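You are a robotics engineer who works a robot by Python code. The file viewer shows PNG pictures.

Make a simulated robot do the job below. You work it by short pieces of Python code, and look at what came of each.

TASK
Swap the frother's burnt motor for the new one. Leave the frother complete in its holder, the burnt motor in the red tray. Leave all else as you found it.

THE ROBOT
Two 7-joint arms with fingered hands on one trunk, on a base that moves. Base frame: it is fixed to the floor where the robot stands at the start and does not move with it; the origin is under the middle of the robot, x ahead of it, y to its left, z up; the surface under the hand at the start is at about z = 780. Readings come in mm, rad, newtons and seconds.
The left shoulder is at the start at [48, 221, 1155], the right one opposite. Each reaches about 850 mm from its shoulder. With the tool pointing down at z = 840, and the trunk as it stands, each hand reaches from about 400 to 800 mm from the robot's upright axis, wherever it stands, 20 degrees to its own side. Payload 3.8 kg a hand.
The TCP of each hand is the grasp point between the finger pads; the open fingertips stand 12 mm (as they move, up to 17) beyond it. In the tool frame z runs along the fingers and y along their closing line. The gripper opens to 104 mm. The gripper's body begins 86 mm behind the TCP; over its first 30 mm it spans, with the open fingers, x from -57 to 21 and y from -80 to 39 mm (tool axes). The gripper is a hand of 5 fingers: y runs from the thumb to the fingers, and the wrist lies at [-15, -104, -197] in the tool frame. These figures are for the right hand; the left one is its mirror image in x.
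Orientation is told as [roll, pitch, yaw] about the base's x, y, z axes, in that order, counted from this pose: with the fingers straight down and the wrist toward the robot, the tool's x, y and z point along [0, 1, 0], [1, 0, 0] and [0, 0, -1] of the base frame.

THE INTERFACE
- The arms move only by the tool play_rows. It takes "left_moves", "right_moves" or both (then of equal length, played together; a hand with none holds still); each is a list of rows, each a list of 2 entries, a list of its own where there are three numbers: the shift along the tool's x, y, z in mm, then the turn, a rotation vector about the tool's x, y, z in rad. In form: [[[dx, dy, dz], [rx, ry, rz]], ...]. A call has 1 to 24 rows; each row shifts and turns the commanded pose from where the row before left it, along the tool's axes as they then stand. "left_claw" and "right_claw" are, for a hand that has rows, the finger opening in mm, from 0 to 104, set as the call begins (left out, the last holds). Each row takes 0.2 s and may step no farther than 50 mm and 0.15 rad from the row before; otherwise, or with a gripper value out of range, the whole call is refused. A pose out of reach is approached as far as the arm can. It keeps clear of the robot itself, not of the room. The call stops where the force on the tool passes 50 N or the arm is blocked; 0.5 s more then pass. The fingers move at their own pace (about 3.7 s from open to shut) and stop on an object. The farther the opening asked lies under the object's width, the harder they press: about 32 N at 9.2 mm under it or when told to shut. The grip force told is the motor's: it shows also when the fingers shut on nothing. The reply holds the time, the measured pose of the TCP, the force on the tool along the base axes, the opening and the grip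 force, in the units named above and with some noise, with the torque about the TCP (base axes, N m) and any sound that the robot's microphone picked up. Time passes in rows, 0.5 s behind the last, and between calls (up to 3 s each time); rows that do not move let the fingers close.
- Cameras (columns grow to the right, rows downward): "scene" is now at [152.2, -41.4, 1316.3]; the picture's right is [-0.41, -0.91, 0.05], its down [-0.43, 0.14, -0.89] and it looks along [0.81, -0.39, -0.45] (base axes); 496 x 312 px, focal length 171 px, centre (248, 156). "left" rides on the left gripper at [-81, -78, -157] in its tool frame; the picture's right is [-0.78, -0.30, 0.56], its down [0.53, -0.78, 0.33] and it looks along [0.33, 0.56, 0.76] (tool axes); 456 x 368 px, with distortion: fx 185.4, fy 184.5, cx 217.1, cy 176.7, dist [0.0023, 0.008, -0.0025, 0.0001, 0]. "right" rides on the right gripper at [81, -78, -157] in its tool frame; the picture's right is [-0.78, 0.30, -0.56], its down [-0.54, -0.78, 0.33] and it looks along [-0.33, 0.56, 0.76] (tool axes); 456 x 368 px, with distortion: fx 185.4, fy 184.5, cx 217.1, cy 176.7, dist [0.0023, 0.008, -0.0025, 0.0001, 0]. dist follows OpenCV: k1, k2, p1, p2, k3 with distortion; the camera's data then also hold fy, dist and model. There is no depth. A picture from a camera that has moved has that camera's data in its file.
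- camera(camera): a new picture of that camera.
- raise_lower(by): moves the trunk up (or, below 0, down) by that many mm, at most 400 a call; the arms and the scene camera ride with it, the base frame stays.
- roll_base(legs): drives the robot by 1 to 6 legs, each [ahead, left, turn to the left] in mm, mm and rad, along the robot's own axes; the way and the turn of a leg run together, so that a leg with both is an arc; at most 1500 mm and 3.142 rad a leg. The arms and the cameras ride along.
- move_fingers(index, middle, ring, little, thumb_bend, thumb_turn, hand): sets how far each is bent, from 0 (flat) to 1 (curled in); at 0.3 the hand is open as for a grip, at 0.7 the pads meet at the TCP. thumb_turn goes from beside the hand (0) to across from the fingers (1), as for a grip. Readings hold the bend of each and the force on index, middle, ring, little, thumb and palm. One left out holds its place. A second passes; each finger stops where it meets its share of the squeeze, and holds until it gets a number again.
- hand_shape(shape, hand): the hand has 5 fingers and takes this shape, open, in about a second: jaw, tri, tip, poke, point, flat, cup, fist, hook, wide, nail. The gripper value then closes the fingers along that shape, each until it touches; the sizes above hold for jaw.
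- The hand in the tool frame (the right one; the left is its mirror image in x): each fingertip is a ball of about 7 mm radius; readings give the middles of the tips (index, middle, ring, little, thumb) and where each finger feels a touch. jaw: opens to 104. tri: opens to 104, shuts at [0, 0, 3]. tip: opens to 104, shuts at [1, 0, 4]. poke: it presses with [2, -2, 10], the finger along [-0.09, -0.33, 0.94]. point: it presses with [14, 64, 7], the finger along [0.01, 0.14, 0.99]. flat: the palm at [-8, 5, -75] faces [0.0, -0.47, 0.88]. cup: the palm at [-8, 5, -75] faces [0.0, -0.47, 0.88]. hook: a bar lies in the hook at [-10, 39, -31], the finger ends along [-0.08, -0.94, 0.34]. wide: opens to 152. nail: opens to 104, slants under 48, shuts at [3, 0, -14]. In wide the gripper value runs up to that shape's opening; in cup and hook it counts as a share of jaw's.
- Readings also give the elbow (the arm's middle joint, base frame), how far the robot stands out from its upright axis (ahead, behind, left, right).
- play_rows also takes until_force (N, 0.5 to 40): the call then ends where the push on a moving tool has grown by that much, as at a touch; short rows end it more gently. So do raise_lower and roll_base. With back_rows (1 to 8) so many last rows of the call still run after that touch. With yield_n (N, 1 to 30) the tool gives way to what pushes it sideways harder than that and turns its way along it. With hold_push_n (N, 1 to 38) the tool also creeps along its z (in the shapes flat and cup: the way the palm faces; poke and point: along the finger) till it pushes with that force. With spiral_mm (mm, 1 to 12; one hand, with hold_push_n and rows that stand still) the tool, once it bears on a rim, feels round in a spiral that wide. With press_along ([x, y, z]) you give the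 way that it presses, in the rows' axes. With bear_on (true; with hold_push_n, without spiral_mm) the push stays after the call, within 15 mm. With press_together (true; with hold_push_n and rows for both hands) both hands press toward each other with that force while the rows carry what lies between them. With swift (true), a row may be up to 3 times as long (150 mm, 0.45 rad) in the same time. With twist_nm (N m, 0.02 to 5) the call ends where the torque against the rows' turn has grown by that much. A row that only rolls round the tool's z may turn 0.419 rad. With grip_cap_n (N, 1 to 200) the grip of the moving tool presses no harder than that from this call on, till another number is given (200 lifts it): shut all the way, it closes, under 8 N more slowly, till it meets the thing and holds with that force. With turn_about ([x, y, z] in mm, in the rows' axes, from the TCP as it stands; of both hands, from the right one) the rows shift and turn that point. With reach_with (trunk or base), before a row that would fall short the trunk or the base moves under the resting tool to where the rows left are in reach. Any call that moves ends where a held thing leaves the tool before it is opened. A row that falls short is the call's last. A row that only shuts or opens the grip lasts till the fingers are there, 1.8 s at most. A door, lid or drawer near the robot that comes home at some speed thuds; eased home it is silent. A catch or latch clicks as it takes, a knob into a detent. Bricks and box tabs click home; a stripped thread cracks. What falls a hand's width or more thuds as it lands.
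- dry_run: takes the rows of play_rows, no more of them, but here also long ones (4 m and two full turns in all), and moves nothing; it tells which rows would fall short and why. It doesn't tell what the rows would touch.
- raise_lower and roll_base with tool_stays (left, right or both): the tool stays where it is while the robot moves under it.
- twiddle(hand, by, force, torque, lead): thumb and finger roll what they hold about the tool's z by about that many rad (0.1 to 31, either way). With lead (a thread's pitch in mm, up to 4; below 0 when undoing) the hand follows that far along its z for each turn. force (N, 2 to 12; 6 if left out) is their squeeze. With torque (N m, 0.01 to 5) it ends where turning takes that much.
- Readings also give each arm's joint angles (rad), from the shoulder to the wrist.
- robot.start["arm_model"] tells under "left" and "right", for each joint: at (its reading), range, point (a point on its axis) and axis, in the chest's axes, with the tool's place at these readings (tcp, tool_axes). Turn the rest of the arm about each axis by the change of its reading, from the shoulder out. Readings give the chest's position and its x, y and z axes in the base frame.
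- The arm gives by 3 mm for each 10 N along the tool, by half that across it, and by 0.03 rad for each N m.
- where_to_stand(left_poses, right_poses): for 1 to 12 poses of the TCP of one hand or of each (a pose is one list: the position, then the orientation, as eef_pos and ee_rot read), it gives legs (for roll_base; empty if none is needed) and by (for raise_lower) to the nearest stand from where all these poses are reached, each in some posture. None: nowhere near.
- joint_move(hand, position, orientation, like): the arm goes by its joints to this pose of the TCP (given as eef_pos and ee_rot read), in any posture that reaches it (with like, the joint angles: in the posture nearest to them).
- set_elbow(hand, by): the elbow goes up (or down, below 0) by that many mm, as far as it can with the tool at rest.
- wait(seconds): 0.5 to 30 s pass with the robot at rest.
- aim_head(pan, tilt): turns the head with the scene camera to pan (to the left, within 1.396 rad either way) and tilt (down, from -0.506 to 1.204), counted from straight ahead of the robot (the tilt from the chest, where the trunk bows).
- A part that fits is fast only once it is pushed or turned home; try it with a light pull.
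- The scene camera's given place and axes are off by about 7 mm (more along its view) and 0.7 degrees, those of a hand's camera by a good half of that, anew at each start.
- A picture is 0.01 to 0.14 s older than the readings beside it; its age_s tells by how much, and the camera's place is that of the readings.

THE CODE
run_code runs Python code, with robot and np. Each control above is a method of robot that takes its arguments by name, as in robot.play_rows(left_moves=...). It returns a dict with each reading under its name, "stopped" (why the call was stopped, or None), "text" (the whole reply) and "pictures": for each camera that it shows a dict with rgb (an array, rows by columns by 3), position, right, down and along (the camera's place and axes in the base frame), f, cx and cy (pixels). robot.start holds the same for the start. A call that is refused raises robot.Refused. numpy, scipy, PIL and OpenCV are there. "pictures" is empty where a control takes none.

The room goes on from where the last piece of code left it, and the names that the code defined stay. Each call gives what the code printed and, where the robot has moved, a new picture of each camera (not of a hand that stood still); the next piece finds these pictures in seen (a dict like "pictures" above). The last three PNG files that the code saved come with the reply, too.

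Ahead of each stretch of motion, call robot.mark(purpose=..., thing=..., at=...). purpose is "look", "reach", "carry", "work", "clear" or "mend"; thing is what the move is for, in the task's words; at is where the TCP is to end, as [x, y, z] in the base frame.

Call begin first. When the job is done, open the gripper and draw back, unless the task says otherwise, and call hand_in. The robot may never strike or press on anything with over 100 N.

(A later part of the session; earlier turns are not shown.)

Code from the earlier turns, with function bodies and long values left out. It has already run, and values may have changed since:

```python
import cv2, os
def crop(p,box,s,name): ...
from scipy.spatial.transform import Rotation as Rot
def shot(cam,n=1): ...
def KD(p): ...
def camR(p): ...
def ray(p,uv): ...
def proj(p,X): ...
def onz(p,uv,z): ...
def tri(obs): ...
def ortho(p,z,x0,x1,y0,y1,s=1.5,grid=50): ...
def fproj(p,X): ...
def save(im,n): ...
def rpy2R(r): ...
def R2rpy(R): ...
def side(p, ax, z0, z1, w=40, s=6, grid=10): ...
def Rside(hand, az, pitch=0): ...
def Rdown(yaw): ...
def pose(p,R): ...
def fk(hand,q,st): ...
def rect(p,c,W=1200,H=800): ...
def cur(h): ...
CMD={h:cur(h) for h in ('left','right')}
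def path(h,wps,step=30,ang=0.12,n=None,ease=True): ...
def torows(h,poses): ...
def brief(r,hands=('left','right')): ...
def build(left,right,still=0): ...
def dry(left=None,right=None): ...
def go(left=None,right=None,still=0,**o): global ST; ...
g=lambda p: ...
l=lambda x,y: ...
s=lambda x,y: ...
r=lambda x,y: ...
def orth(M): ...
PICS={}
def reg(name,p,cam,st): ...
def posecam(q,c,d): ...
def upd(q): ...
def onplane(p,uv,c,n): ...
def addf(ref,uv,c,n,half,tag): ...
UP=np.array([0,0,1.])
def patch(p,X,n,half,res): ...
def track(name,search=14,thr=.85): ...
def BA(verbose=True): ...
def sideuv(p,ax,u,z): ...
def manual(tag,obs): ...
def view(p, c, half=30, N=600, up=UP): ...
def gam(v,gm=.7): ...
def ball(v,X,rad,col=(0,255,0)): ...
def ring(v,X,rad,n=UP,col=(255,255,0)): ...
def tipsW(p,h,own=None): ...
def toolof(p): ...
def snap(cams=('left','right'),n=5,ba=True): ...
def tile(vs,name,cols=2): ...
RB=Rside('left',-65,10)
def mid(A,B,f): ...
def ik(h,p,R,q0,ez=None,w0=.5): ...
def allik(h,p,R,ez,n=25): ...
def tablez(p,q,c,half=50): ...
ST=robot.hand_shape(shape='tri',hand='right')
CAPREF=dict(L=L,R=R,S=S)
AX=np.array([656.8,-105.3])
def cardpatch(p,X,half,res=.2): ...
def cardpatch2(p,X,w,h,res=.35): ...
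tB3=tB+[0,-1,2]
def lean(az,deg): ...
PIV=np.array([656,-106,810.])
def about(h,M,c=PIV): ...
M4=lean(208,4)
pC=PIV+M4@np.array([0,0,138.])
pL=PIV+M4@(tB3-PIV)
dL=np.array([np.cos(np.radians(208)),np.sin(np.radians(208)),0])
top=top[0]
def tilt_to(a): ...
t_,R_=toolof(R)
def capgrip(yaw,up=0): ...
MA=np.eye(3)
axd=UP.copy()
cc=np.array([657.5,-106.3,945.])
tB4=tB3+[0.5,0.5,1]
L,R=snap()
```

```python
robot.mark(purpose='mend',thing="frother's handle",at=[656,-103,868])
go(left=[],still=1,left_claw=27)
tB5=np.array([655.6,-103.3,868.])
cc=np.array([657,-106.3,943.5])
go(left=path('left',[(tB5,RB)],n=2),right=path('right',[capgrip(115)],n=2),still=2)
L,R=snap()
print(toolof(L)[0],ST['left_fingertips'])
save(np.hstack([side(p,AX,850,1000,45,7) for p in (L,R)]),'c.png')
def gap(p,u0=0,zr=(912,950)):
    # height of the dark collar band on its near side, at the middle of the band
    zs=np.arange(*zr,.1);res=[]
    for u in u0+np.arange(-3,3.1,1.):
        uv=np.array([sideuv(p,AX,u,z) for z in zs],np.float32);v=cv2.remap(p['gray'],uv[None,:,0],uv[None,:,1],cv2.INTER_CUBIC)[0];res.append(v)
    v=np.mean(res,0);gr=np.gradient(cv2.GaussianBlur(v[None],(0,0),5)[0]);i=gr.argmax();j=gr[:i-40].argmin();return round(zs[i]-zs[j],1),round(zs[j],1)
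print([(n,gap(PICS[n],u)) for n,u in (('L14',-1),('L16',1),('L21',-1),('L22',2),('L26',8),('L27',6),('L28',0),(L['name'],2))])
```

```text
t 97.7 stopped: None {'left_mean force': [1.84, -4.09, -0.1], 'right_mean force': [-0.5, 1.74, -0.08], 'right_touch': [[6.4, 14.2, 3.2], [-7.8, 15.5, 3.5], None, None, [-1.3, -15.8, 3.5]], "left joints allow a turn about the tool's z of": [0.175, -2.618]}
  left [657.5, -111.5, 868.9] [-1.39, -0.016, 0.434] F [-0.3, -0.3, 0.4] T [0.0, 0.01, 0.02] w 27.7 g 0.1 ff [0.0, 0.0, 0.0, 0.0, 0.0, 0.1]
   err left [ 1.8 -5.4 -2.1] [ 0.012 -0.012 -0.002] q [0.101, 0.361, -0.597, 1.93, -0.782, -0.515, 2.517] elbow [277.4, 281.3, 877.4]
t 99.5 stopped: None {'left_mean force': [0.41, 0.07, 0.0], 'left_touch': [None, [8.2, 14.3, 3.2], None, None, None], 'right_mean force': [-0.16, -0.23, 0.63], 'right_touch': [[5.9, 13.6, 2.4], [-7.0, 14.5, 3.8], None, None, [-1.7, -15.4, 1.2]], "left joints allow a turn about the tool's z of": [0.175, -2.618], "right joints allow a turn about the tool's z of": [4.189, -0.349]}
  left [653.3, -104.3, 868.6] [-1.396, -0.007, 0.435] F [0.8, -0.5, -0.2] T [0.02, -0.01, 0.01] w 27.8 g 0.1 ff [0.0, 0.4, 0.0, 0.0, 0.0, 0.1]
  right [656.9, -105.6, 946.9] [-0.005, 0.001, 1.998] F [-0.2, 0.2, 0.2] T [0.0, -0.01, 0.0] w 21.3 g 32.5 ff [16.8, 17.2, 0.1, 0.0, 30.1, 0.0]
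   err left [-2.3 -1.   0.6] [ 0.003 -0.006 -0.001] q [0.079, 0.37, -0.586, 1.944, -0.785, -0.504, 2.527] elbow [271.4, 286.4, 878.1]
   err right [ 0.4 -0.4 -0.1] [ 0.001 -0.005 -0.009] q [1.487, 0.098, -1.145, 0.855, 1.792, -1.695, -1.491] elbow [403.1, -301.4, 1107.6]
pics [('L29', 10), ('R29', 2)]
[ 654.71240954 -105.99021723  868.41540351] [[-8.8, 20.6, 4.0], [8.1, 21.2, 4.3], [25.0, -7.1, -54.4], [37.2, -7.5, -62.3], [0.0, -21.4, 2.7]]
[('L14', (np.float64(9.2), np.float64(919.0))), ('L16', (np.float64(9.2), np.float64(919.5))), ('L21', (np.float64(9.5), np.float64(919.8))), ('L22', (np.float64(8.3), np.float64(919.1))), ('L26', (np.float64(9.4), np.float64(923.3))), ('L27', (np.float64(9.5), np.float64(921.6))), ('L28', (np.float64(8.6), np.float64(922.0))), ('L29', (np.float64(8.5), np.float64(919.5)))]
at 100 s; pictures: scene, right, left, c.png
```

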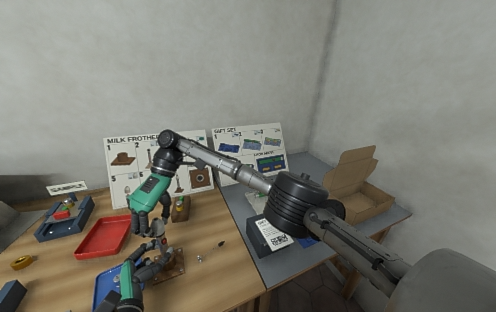

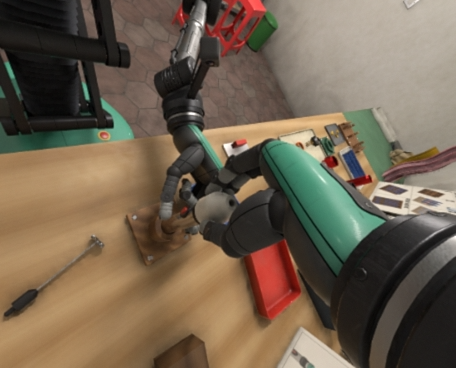

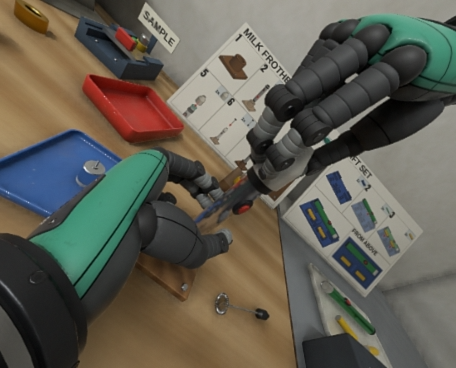

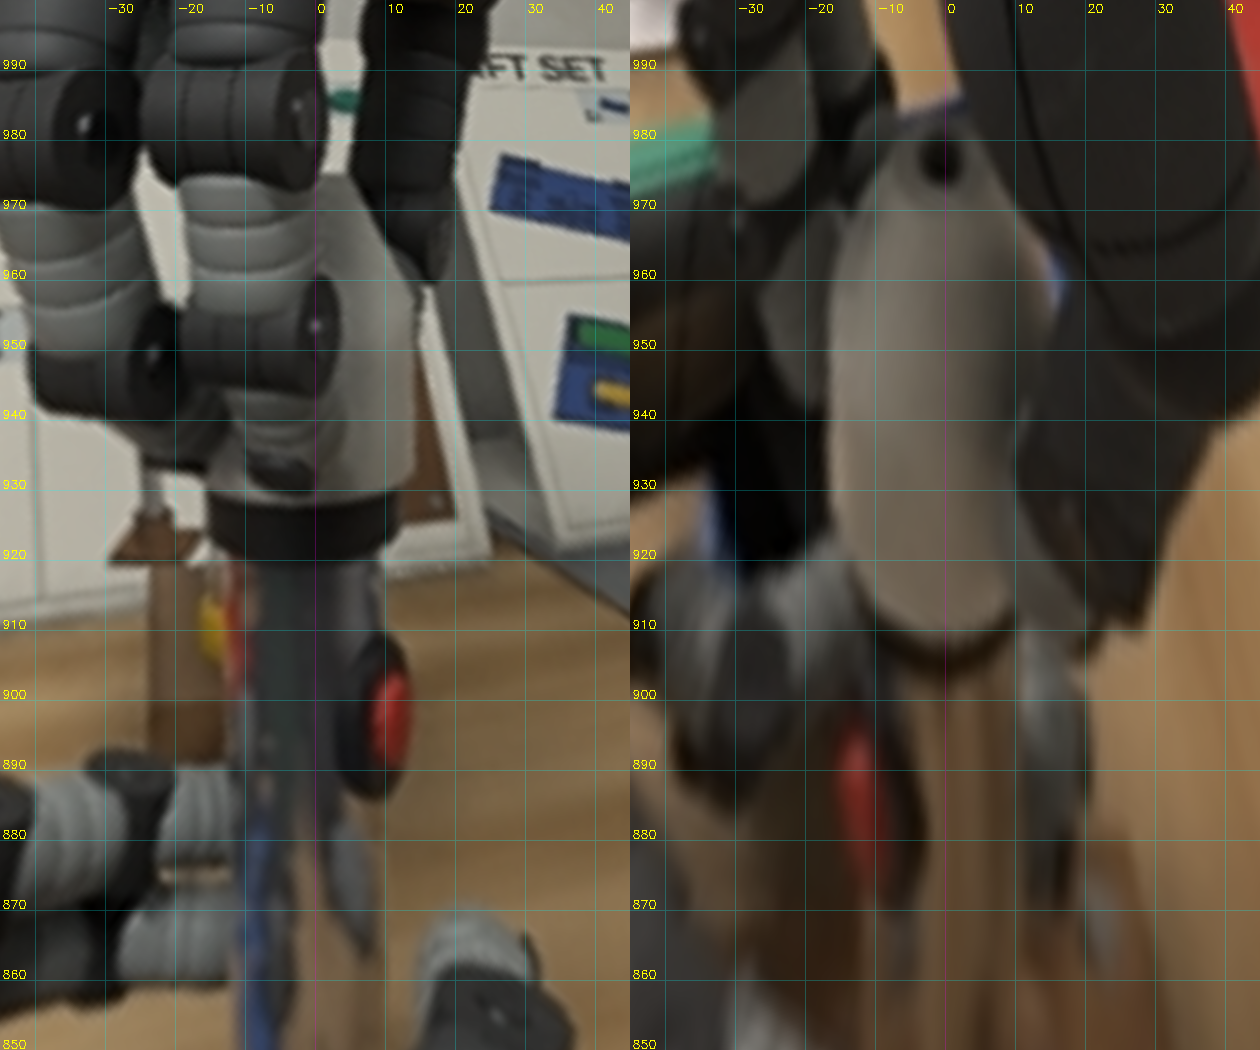

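```python
tB5=tB5+[2.3,3.0,0]
go(left=path('left',[(tB5,RB)],n=2),still=6,left_claw=0,grip_cap_n=28)
print(ST['left_fingertips'])
robot.mark(purpose='work',thing="frother's nose cap",at=[float(v) for v in capgrip(115,9)[0]])
go(right=path('right',[capgrip(115,9)],n=5,ease=False),still=2,until_force=10)
brief(ST,['left'])
L,R=snap()
save(np.hstack([side(p,AX,850,1000,45,7) for p in (L,R)]),'c.png')
```

```text
t 101.3 stopped: None {'left_mean force': [-0.16, -2.55, -0.15], 'left_touch': [[-8.6, 12.1, 3.1], [8.0, 13.1, 4.1], None, None, [-0.3, -11.2, 2.0]], 'right_mean force': [-0.29, 0.51, 1.2], 'right_touch': [[6.2, 13.8, 2.5], [-7.1, 15.4, 3.3], None, None, [-0.6, -14.5, 1.6]], "left joints allow a turn about the tool's z of": [0.175, -2.618]}
  left [654.2, -101.7, 868.8] [-1.394, -0.004, 0.434] F [-0.7, -3.3, 0.1] T [-0.01, 0.02, 0.02] w 16.0 g 27.8 ff [12.6, 12.6, 0.0, 0.1, 26.6, 0.0]
   err left [-3.7 -1.4  0.8] [ 0.004 -0.003 -0.002] q [0.077, 0.377, -0.579, 1.944, -0.777, -0.501, 2.525] elbow [273.1, 287.7, 880.5]
[[-8.3, 16.0, 4.5], [8.2, 15.8, 2.3], [24.5, -7.9, -62.5], [36.5, -7.8, -69.6], [-1.1, -14.4, 1.7]]
t 102.9 stopped: None {'left_mean force': [-1.23, -1.57, 5.84], 'left_touch': [[-8.9, 12.7, 3.3], [6.7, 12.2, 4.0], None, None, [-0.5, -10.7, 1.2]], 'right_mean force': [0.72, 0.09, -3.91], 'right_touch': [[5.9, 14.0, 3.8], [-6.7, 14.9, 3.3], None, None, [-1.6, -15.5, 1.5]], "right joints allow a turn about the tool's z of": [4.189, -0.349]}
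  right [656.8, -105.4, 951.5] [-0.005, 0.001, 1.998] F [-0.1, -0.2, -2.8] T [-0.02, 0.0, 0.0] w 20.9 g 32.2 ff [15.9, 17.0, 0.0, 0.0, 28.5, 0.0]
   err right [ 0.3 -0.2 -4.5] [ 0.001 -0.005 -0.009] q [1.492, 0.099, -1.14, 0.859, 1.792, -1.7, -1.482] elbow [402.0, -301.2, 1109.8]
t 102.9 stopped: None {'left_mean force': [-1.23, -1.57, 5.84], 'left_touch': [[-8.9, 12.7, 3.3], [6.7, 12.2, 4.0], None, None, [-0.5, -10.7, 1.2]], 'right_mean force': [0.72, 0.09, -3.91], 'right_touch': [[5.9, 14.0, 3.8], [-6.7, 14.9, 3.3], None, None, [-1.6, -15.5, 1.5]], "right joints allow a turn about the tool's z of": [4.189, -0.349]}
  left [655.6, -102.7, 870.3] [-1.399, -0.01, 0.433] F [-1.4, -3.4, 5.2] T [0.03, 0.0, 0.02] w 16.0 g 27.5 ff [12.4, 12.6, 0.0, 0.0, 27.1, 0.1]
pics [('L30', 11), ('R30', 2)]
at 103 s; pictures: scene, right, left, c.png
```

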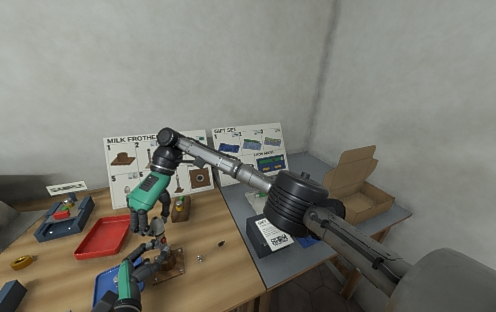

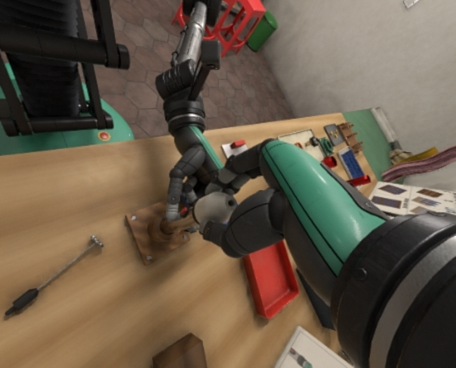

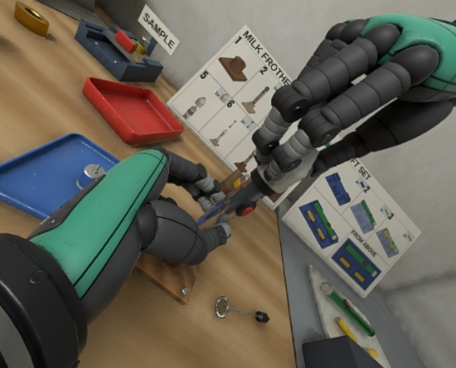

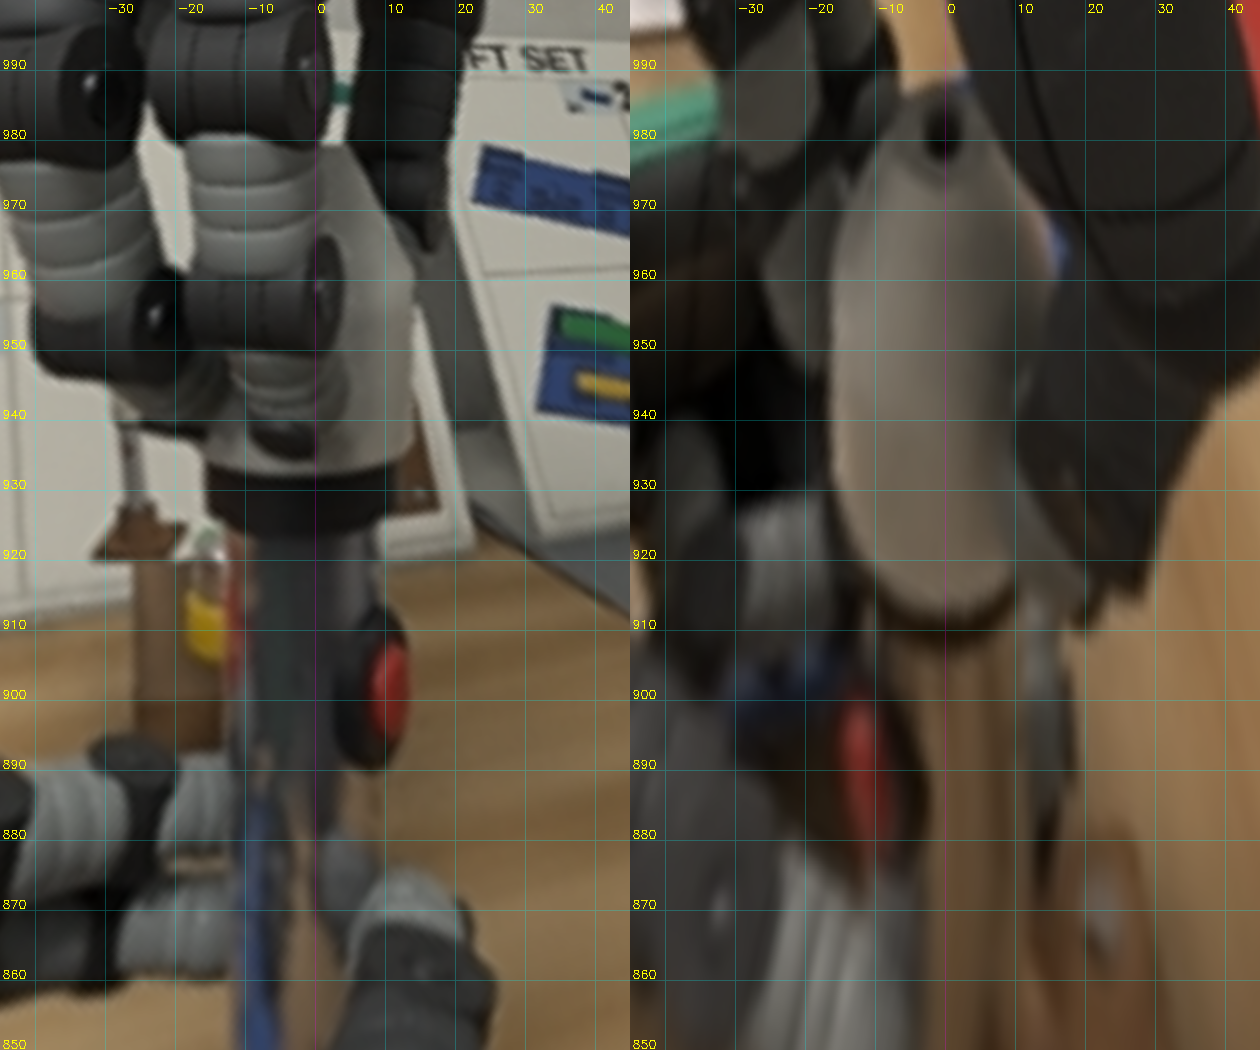

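```python
def rollto(h,y0,y1):
    p,Rr=CMD[h];n=int(np.ceil(abs(np.radians(y1-y0))/0.36));return [(p,Rr@Rot.from_rotvec([0,0,-np.radians(y1-y0)*k/n]).as_matrix()) for k in range(1,n+1)]
tB5=tB5+[-.3,-1,0]
dry(right=[capgrip(y) for y in (115,80,40,0,-10)])
go(right=path('right',[capgrip(115,0)],n=2),left=path('left',[(tB5,RB)],n=2),still=1,right_claw=42)
go(right=rollto('right',115,-10))
L,R=snap();print(gap(L,-1))
save(np.hstack([side(p,AX,880,1000,40,7) for p in (CAPREF['L'],L)]),'b.png')
go(right=[capgrip(-10)],still=7,right_claw=0,grip_cap_n=18)
go(right=[capgrip(y,(y+10)/125*3.5) for y in np.linspace(-10,115,16)[1:]],still=2,twist_nm=0.2)
brief(ST,['left']);print(ST['left_fingertips'],ST['right_fingertips'])
L,R=snap();print(gap(L,0))
save(np.hstack([side(p,AX,850,1000,45,7) for p in (L,R)]),'c.png')
```

```text
every row is in reach
right fingertips at the last pose, as now bent (base frame): [[677.0, -102.0, 942.0], [675.0, -119.0, 942.0], [649.0, -130.0, 1011.0], [646.0, -142.0, 1016.0], [639.0, -104.0, 944.0]]
t 104.0 stopped: None {'left_touch': [[-9.0, 11.8, 3.0], [6.4, 12.1, 4.0], None, None, [0.3, -11.5, 2.1]], "left joints allow a turn about the tool's z of": [0.175, -2.618], "right joints allow a turn about the tool's z of": [4.189, -0.349]}
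  left [655.7, -102.7, 866.8] [-1.393, -0.005, 0.434] F [-0.8, -0.3, -2.0] T [0.02, 0.03, -0.01] w 16.0 g 27.7 ff [13.1, 12.7, 0.0, 0.0, 26.8, 0.0]
  right [655.9, -104.1, 945.3] [-0.007, -0.002, 2.0] F [-0.8, 0.4, -0.1] T [0.03, 0.0, 0.03] w 42.5 g 0.1 ff [0.0, 0.1, 0.0, 0.1, 0.1, 0.0]
   err left [-1.9 -1.4 -1.2] [ 0.005 -0.003 -0.002] q [0.079, 0.375, -0.579, 1.943, -0.775, -0.501, 2.525] elbow [272.3, 287.6, 881.4]
   err right [-0.6  1.1 -1.7] [ 0.005 -0.006 -0.007] q [1.482, 0.101, -1.14, 0.866, 1.787, -1.695, -1.485] elbow [403.6, -300.7, 1108.6]
t 105.9 stopped: None {'left_touch': [[-9.2, 12.0, 3.6], [6.9, 12.0, 3.6], None, None, [0.7, -11.4, 1.1]], "right joints allow a turn about the tool's z of": [1.92, -2.618]}
  right [656.2, -104.5, 945.2] [0.005, -0.004, -0.181] F [0.6, -0.7, -0.6] T [-0.01, 0.03, -0.03] w 43.3 g 0.0 ff [0.0, 0.0, 0.0, 0.0, 0.0, 0.0]
   err right [-0.3  0.7 -1.8] [ 0.004 -0.005 -0.006] q [1.4, 0.361, -1.292, 1.751, 0.71, -1.545, 1.189] elbow [369.6, -372.1, 1080.9]
pics [('L31', 13), ('R31', 14)]
(np.float64(8.9), np.float64(919.5))
t 108.0 stopped: None {'left_mean force': [-1.21, -0.02, -1.54], 'left_touch': [[-9.1, 11.9, 3.1], [7.4, 12.2, 3.5], None, None, [0.1, -11.0, 2.0]], 'right_mean force': [0.32, -0.03, 0.3], 'right_touch': [[8.7, 13.7, 5.2], [-5.4, 11.0, 3.9], None, None, [0.9, -17.4, 3.1]], "right joints allow a turn about the tool's z of": [1.92, -2.443]}
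  right [657.8, -105.3, 943.7] [0.001, -0.001, -0.179] F [-0.1, -0.4, -0.1] T [0.0, -0.04, 0.01] w 21.3 g 14.2 ff [9.0, 5.2, 0.0, 0.1, 13.4, 0.0]
   err right [-0.4  1.2 -3.3] [ 0.001 -0.001 -0.004] q [1.401, 0.36, -1.293, 1.742, 0.712, -1.543, 1.182] elbow [368.1, -369.4, 1082.9]
t 111.7 stopped: None {'left_mean force': [-2.58, -2.03, 1.83], 'left_touch': [[-8.0, 10.3, 3.5], [8.2, 11.5, 3.9], None, None, [0.1, -11.6, 2.3]], 'right_mean force': [1.64, 1.16, -3.49], 'right_touch': [[8.4, 13.3, 3.7], [-6.0, 11.0, 4.2], None, None, [0.9, -17.9, 3.2]], "right joints allow a turn about the tool's z of": [4.189, -0.349]}
  right [655.6, -103.8, 948.1] [-0.001, 0.001, 2.001] F [2.3, 1.6, -4.0] T [0.03, -0.04, -0.04] w 18.9 g 18.1 ff [10.7, 7.4, 0.0, 0.0, 17.6, 0.0]
   err right [-0.9  1.4 -2.4] [-0.    -0.001 -0.006] q [1.484, 0.094, -1.138, 0.852, 1.785, -1.702, -1.487] elbow [403.3, -301.1, 1108.9]
t 111.7 stopped: None {'left_mean force': [-2.58, -2.03, 1.83], 'left_touch': [[-8.0, 10.3, 3.5], [8.2, 11.5, 3.9], None, None, [0.1, -11.6, 2.3]], 'right_mean force': [1.64, 1.16, -3.49], 'right_touch': [[8.4, 13.3, 3.7], [-6.0, 11.0, 4.2], None, None, [0.9, -17.9, 3.2]], "right joints allow a turn about the tool's z of": [4.189, -0.349]}
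  left [655.1, -104.3, 868.7] [-1.396, -0.009, 0.434] F [-3.1, -1.3, 2.4] T [0.02, -0.06, 0.03] w 15.2 g 28.9 ff [11.5, 12.9, 0.0, 0.0, 27.1, 0.1]
[[-9.3, 13.7, 3.1], [7.4, 15.0, 3.4], [25.6, -3.7, -66.3], [37.0, -5.8, -69.9], [0.1, -15.5, 2.7]] [[9.7, 17.5, 4.2], [-9.7, 14.6, 4.1], [-25.7, -3.8, -66.2], [-36.9, -4.4, -69.8], [-0.2, -20.2, 2.5]]
pics [('L32', 10), ('R32', 2)]
(np.float64(12.5), np.float64(921.1))
at 112 s; pictures: scene, right, b.png, c.png
```

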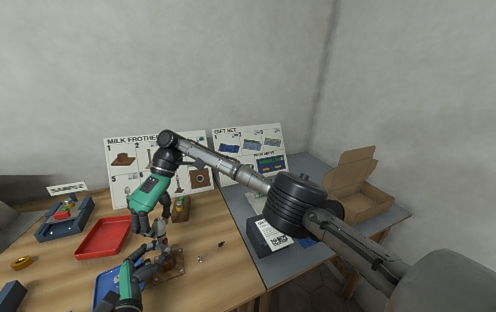

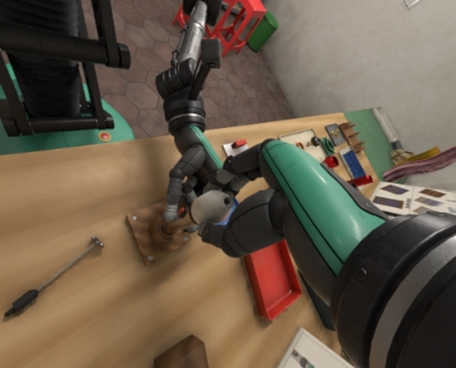

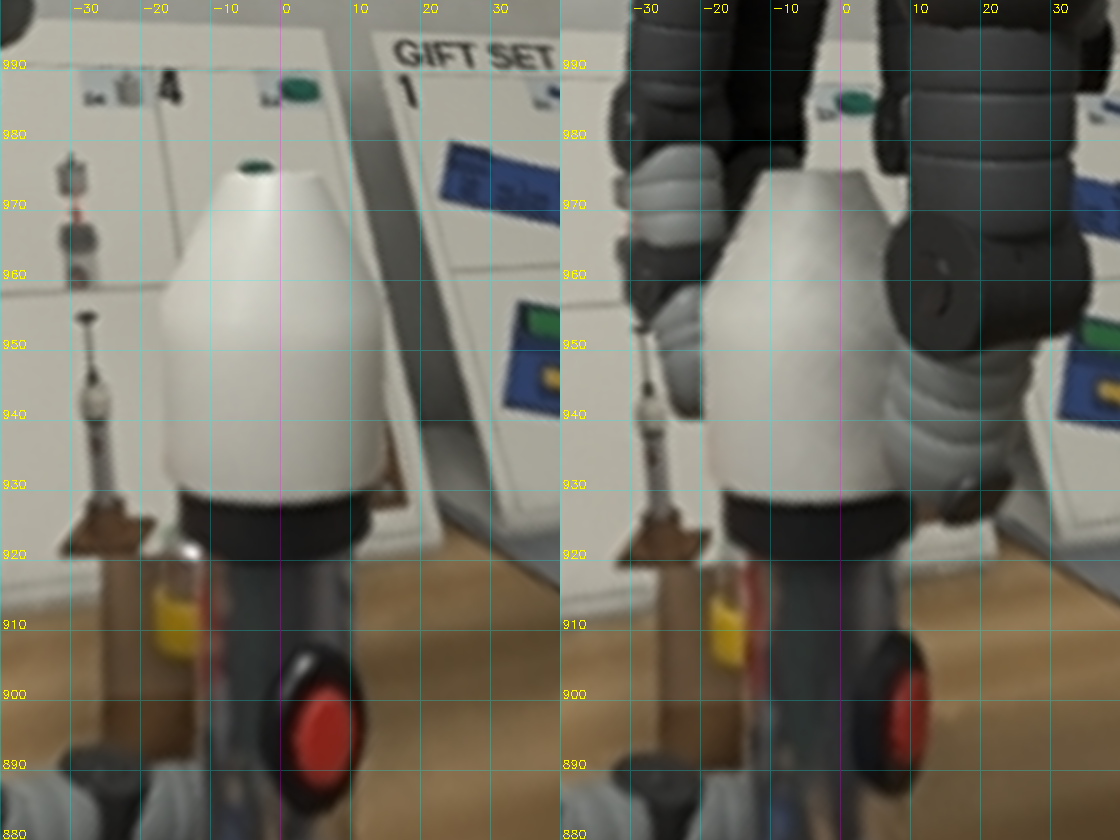

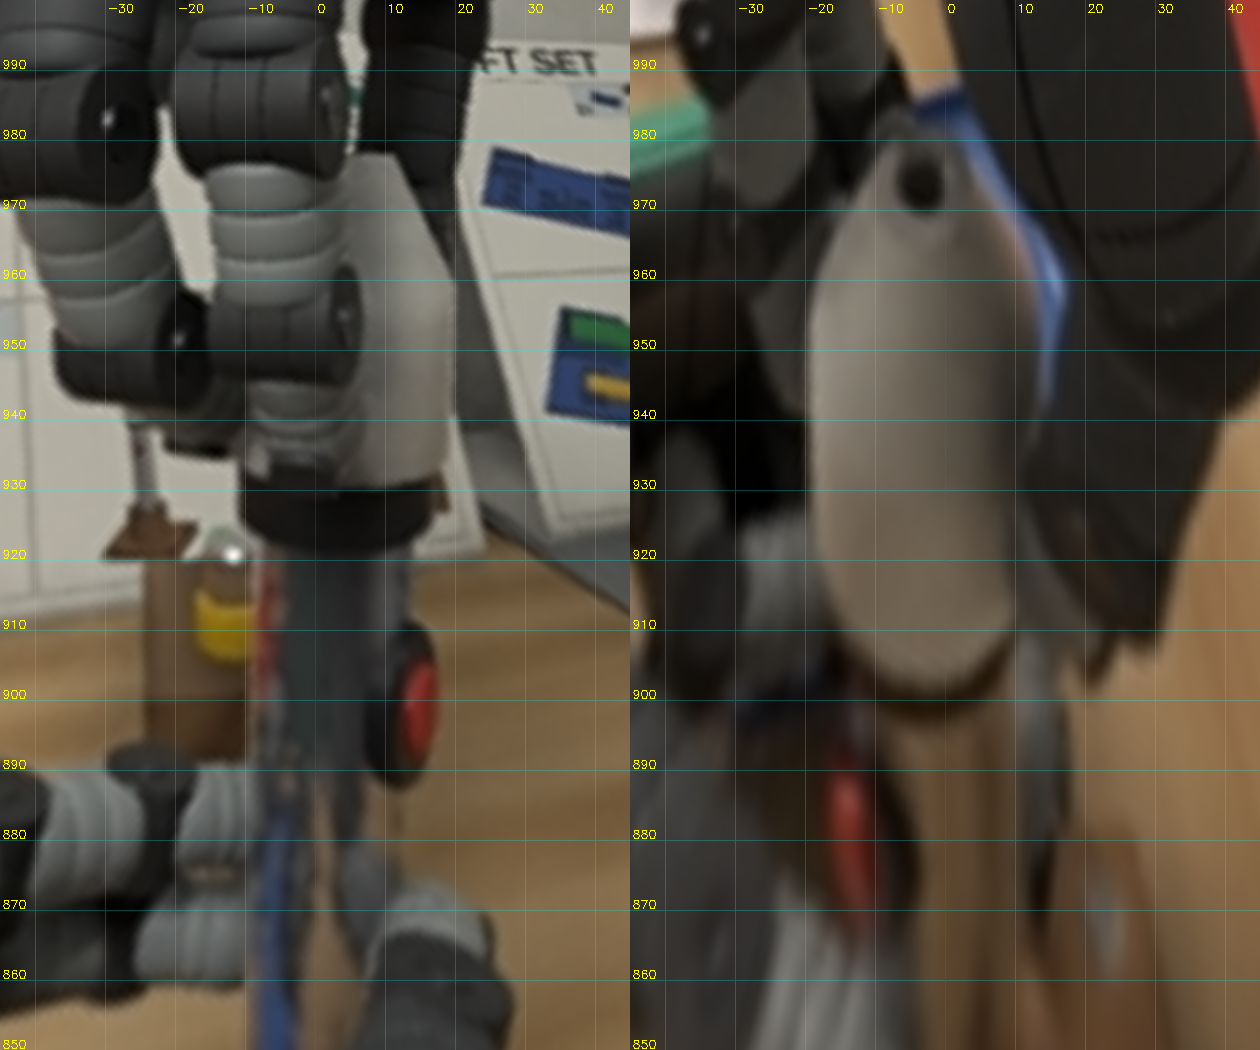

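```python
go(right=path('right',[capgrip(115,2)],n=1),still=1,right_claw=42)
go(right=rollto('right',115,-10))
L,R=snap(n=16)
def edge(p,ax,u,z0,z1,sign):
    zs=np.arange(z0,z1,.05);ax=np.array(ax[:2]);d=ax-p['position'][:2];d/=np.linalg.norm(d);v=0
    for uu in u:
        X=np.c_[np.full_like(zs,ax[0]+uu*d[1]),np.full_like(zs,ax[1]-uu*d[0]),zs];uv=fproj(p,X)
        from scipy.ndimage import map_coordinates
        v=v+map_coordinates(p['gray'],[uv[:,1],uv[:,0]],order=3)
    gr=sign*np.gradient(cv2.GaussianBlur(v[None].astype(np.float32),(0,0),8)[0]);gr[:10]=0;gr[-10:]=0;return zs[gr.argmax()]
def hedge(p,ax,zz,u0,u1):
    from scipy.ndimage import map_coordinates
    us=np.arange(u0,u1,.05);ax=np.array(ax[:2]);d=ax-p['position'][:2];d/=np.linalg.norm(d);v=0
    for z in zz:
        uv=fproj(p,np.c_[ax[0]+us*d[1],ax[1]-us*d[0],np.full_like(us,z)]);v=v+map_coordinates(p['gray'],[uv[:,1],uv[:,0]],order=3)
    gr=np.gradient(cv2.GaussianBlur(v[None].astype(np.float32),(0,0),8)[0]);return us[gr.argmin()],us[gr.argmax()]
for n,u in (('L9',0),('L11',-.5),('L14',-1),('L22',2),('L26',7),('L31',-3.5),(L['name'],0)):
    p=PICS[n];uu=u+np.arange(-4,4.1,1);a=edge(p,AX,uu,915,926,-1);b=edge(p,AX,uu,925,938,1);print(n,round(a,2),round(b,2),round(b-a,2))
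save(np.hstack([side(p,AX,910,985,22,10,5) for p in (PICS['L11'],PICS['L31'],L)]),'b.png')
```

```text
t 112.6 stopped: None {'left_touch': [[-8.3, 11.0, 3.1], [7.9, 10.1, 3.6], None, None, [0.1, -11.7, 2.6]], "right joints allow a turn about the tool's z of": [4.189, -0.349]}
  right [656.8, -104.9, 947.9] [0.0, 0.001, 1.999] F [-0.3, 0.1, -0.1] T [0.02, -0.01, -0.01] w 28.9 g 0.1 ff [0.0, 0.3, 0.0, 0.1, 0.0, 0.0]
   err right [ 0.3  0.3 -1.1] [-0.001 -0.    -0.008] q [1.484, 0.096, -1.138, 0.853, 1.784, -1.702, -1.487] elbow [405.0, -298.3, 1105.4]
t 114.6 stopped: None {'left_touch': [[-7.7, 10.9, 3.5], [8.8, 10.5, 4.5], None, None, [0.3, -11.1, 1.9]], "right joints allow a turn about the tool's z of": [1.92, -2.618]}
  right [655.9, -105.1, 948.1] [0.002, -0.003, -0.186] F [0.0, 0.3, -0.5] T [-0.01, -0.01, -0.05] w 43.0 g 0.0 ff [0.0, 0.0, 0.0, 0.1, 0.0, 0.1]
   err right [-0.6  0.1 -0.9] [ 0.001 -0.003 -0.011] q [1.433, 0.368, -1.321, 1.754, 0.735, -1.538, 1.213] elbow [370.2, -372.6, 1090.1]
pics [('L33', 13), ('R33', 14)]
L9 919.25 928.35 9.1
L11 918.9 927.95 9.05
L14 919.05 928.15 9.1
L22 919.05 927.35 8.3
L26 923.35 932.7 9.35
L31 919.35 928.3 8.95
L33 919.3 928.55 9.25
at 115 s; pictures: scene, right, b.png
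```

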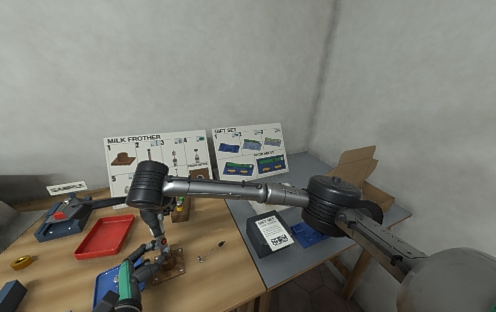

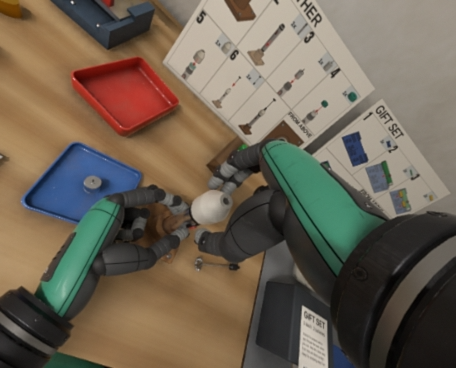

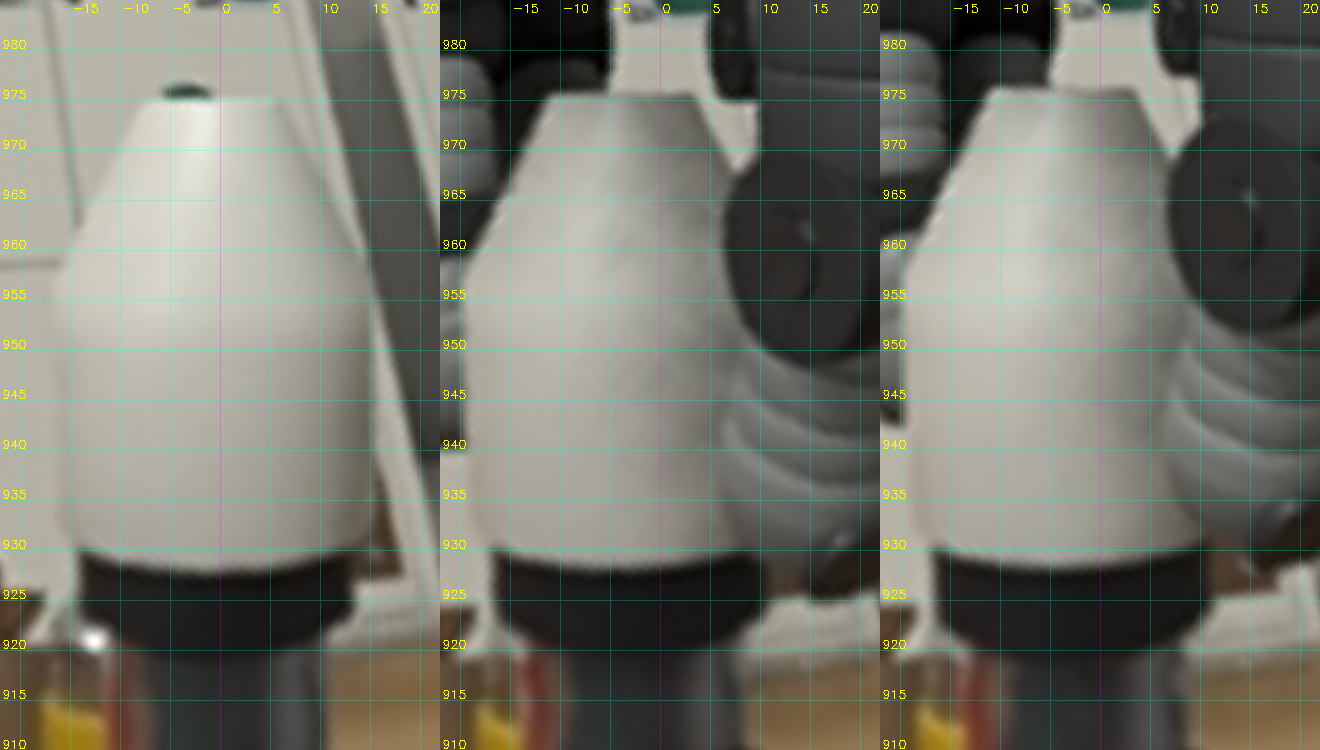

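```python
robot.mark(purpose='mend',thing="frother's nose cap",at=[650,-110,937])
print(CMD['left'][0],toolof(L)[0])
LUP=CMD['left']
M3=lean(208,3.5)
pL0=CMD['left'][0]+[0,0,-4]
pL1=PIV+M3@(pL0-PIV)+6*dL
MA=M3;axd=M3@UP;cc=PIV+133*axd+[0.5,0,1]
go(left=path('left',[(pL0,RB),(pL1,M3@RB)],n=8,ease=False),right=path('right',[capgrip(40)],n=8),still=2,right_claw=46,grip_cap_n=200)
print(ST['left_fingertips'],ST['right_fingertips'])
L,R=snap()
save(np.hstack([side(p,AX,880,1000,45,7) for p in (L,R)]),'c.png')
```

```text
[ 657.6 -101.3  868. ] [ 656.67776412 -102.70477019  868.41300621]
t 117.2 stopped: None {'left_mean force': [6.73, 2.02, 4.69], 'left_touch': [[-7.4, 13.1, 3.0], [9.6, 12.3, 4.3], None, None, [-1.1, -10.5, 1.9]], 'right_mean force': [-0.07, 0.05, -0.24], "left joints allow a turn about the tool's z of": [0.349, -2.618], "right joints allow a turn about the tool's z of": [3.142, -2.094]}
  left [652.2, -103.9, 866.8] [-1.394, -0.07, 0.444] F [7.0, 0.9, 5.3] T [0.05, -0.03, 0.09] w 15.5 g 31.7 ff [16.5, 17.2, 0.0, 0.0, 26.5, 0.0]
  right [650.5, -108.1, 946.4] [-0.013, -0.062, 0.69] F [-1.0, 0.4, 0.2] T [-0.02, 0.0, -0.01] w 46.0 g 0.0 ff [0.1, 0.1, 0.0, 0.0, 0.0, 0.0]
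   err left [2.8 1.8 2.7] [ 0.003 -0.009  0.008] q [0.04, 0.326, -0.559, 1.927, -0.908, -0.461, 2.543] elbow [259.9, 278.0, 874.3]
   err right [ 0.4  1.  -0.9] [ 0.001 -0.002 -0.009] q [1.388, 0.564, -1.26, 1.742, 1.196, -1.054, 0.185] elbow [333.3, -418.5, 1084.3]
[[-7.6, 16.6, 3.5], [9.3, 16.8, 4.4], [25.6, -3.7, -66.3], [37.0, -5.8, -69.9], [-2.0, -13.8, 2.1]] [[7.8, 29.8, 3.4], [-9.2, 29.8, 4.1], [-24.8, -6.8, -56.0], [-35.6, -8.6, -61.8], [0.3, -30.5, 3.1]]
pics [('L34', 12), ('R34', 12)]
at 117 s; pictures: scene, right, left, c.png
```

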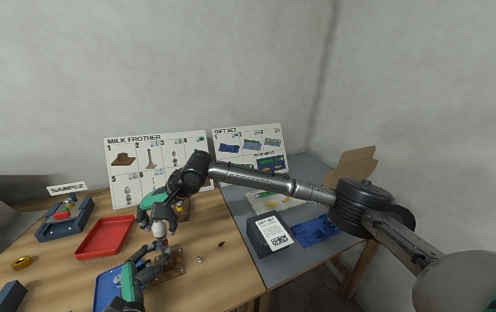

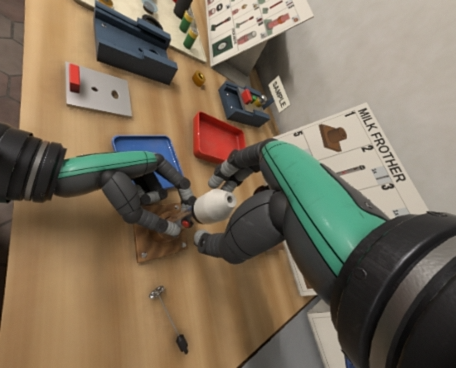

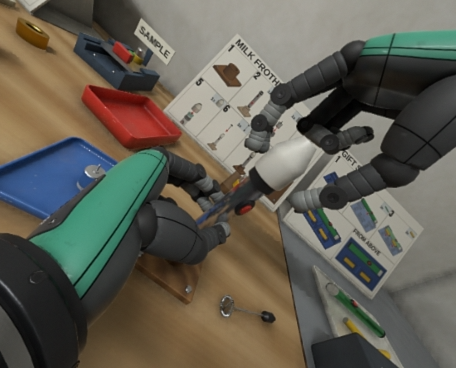

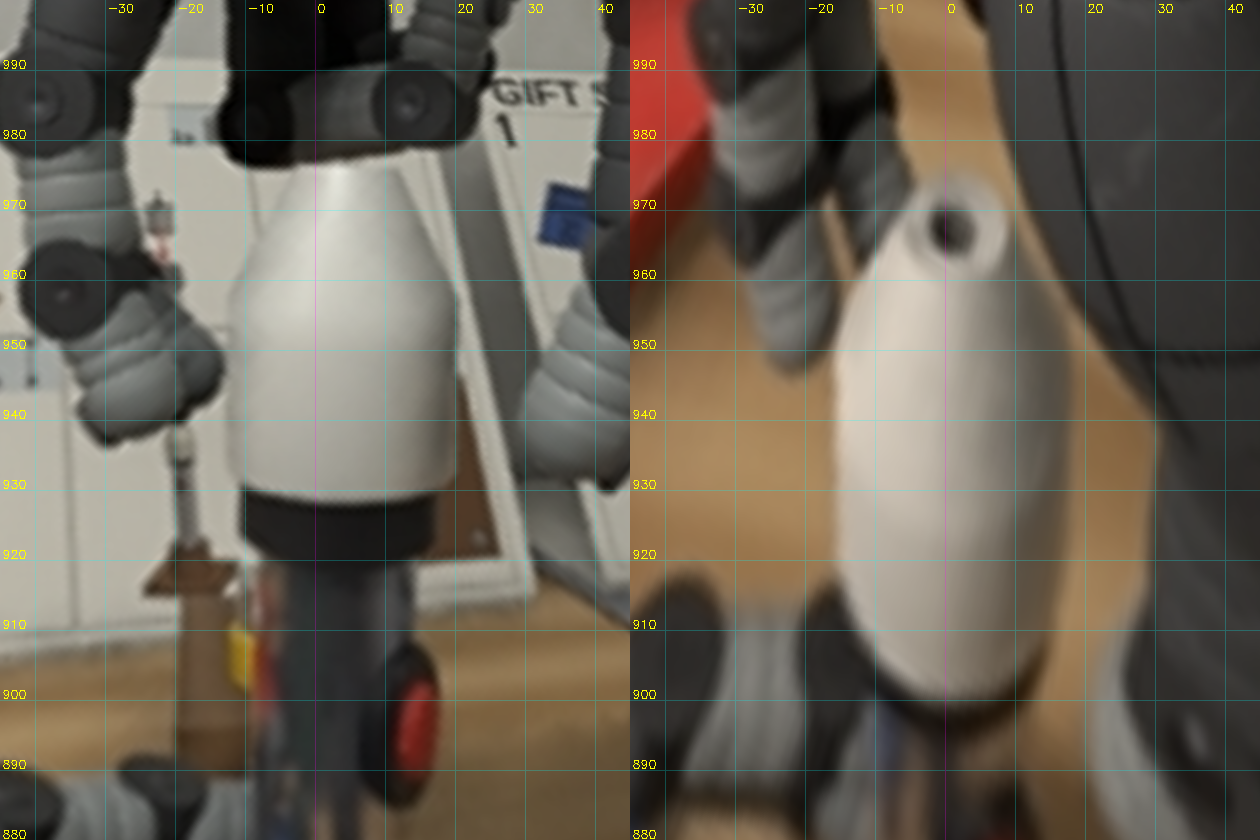

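```python
top=tri([(L,sideuv(L,AX,4.6,976.3)),(R,sideuv(R,AX,1.2,967.3))]);print(top);top=top[0]
print(toolof(R)[0]-CMD['right'][0])
axd=top-(PIV+[1,0,0]);axd/=np.linalg.norm(axd);print(axd);MA=tilt_to(axd)
rim=top-43.3*axd+0.4*dL
RR=lean(220,2)@MA@Rdown(40)
tR=rim-0.7*axd-RR@[0,-1.5,3.2]-[0.2,0.8,-0.8]
go(left=path('left',[(pL1+4.5*dL,None)],n=4,ease=False),right=path('right',[(tR,RR)],n=4,ease=False),still=2,right_claw=37)
print(ST['right_fingertips'])
L,R=snap()
T=tipsW(R,'right');print(T[[0,1,4]],rim)
save(np.hstack([side(p,rim,900,990,40,8,5) for p in (L,R)]),'c.png')
```

```text
(array([ 648.9, -105.9,  975.9]), [0.5, 0.5])
[-0.20221742  1.16943281 -1.53232919]
[-4.87664931e-02  6.02055470e-04  9.98810025e-01]
t 119.5 stopped: None {'left_mean force': [12.24, 3.47, 3.89], 'left_touch': [[-8.9, 13.9, 3.2], [6.9, 14.5, 4.0], None, None, [-0.6, -8.0, 1.9]], 'right_mean force': [0.1, -0.08, 0.03], "left joints allow a turn about the tool's z of": [0.349, -2.618], "right joints allow a turn about the tool's z of": [3.142, -2.094]}
  left [650.5, -105.9, 867.2] [-1.392, -0.067, 0.449] F [12.0, 3.2, 4.6] T [0.0, 0.06, 0.11] w 15.9 g 31.7 ff [17.4, 20.3, 0.1, 0.0, 24.8, 0.0]
  right [651.7, -105.8, 935.3] [-0.034, -0.07, 0.692] F [-0.7, -0.2, 0.2] T [0.03, 0.01, 0.03] w 38.4 g 0.0 ff [0.0, 0.0, 0.0, 0.0, 0.0, 0.1]
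   err left [5.1 1.9 3.1] [ 0.004 -0.005  0.013] q [0.042, 0.33, -0.571, 1.936, -0.913, -0.48, 2.55] elbow [259.7, 279.8, 871.4]
   err right [ 0.3  0.2 -0.8] [-0.003  0.    -0.007] q [1.388, 0.567, -1.293, 1.759, 1.154, -1.021, 0.211] elbow [331.8, -417.4, 1083.6]
[[9.7, 24.9, 3.9], [-8.9, 26.2, 4.0], [-25.2, -6.9, -55.2], [-35.2, -7.4, -62.8], [0.1, -26.6, 2.3]]
pics [('L35', 9), ('R35', 14)]
[[ 663.76109639  -81.504333    931.77533104]
 [ 676.58735877  -95.02270154  932.40834421]
 [ 630.16563001 -121.69998744  930.15545352]] [ 650.65841011 -106.11385763  932.6515259 ]
at 120 s; pictures: scene, right, c.png
```

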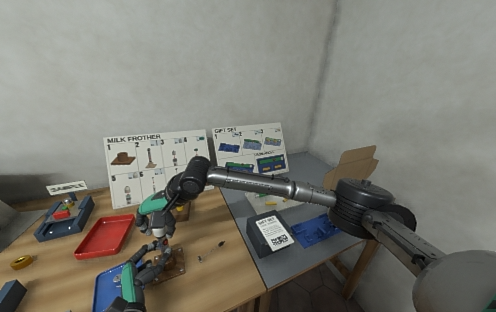

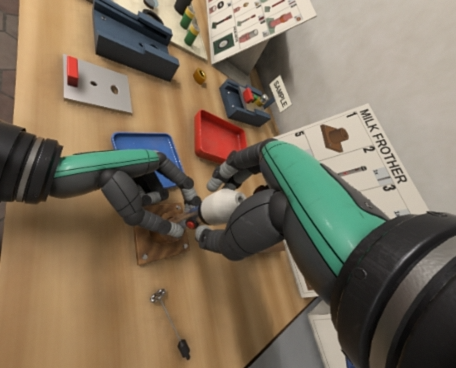

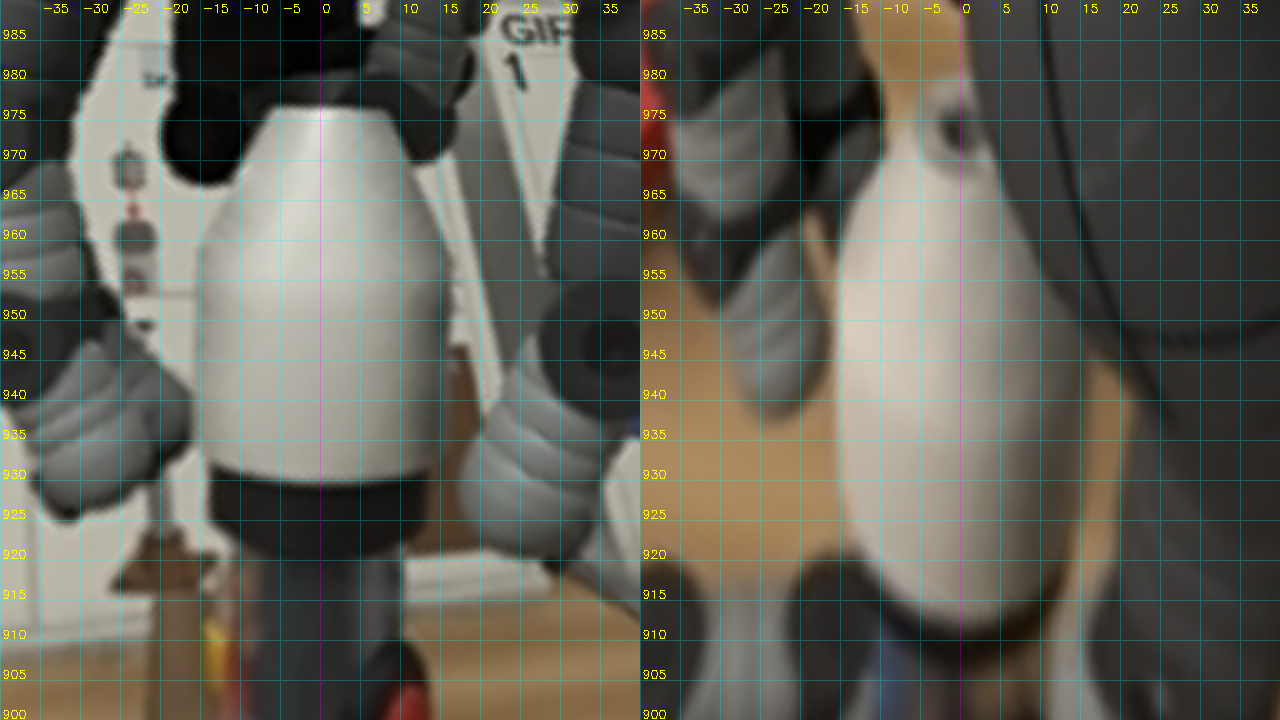

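```python
tR=tR+0.8*axd+[-.3,-.5,0]
go(right=path('right',[(tR,RR)],n=1),still=6,right_claw=0,grip_cap_n=28)
print(ST['right_fingertips'])
L,R=snap()
save(np.hstack([side(p,rim,900,990,40,8,5) for p in (L,R)]),'c.png')
```

```text
t 122.1 stopped: None {'left_mean force': [12.36, 3.88, 4.73], 'left_touch': [[-8.4, 13.9, 3.1], [7.4, 14.6, 3.5], None, None, [-0.4, -7.7, 2.0]], 'right_mean force': [-3.38, -1.19, -0.25], 'right_touch': [[7.0, 13.4, -0.4], [-7.7, 14.0, 1.1], None, None, [0.2, -14.4, -0.8]], "right joints allow a turn about the tool's z of": [3.142, -2.094]}
  right [648.1, -107.5, 931.6] [-0.034, -0.063, 0.692] F [-3.2, -1.5, -0.7] T [0.01, 0.02, 0.01] w 22.5 g 27.8 ff [10.5, 12.3, 0.0, 0.0, 23.6, 0.0]
   err right [-3.  -1.  -5.2] [-0.007  0.005 -0.007] q [1.384, 0.571, -1.295, 1.761, 1.155, -1.023, 0.209] elbow [334.9, -418.1, 1084.4]
[[9.0, 17.0, 3.1], [-10.2, 17.7, 2.5], [-25.6, -5.0, -65.4], [-37.3, -6.2, -70.5], [0.7, -16.5, 2.0]]
pics [('L36', 10), ('R36', 13)]
at 122 s; pictures: scene, right, c.png
```

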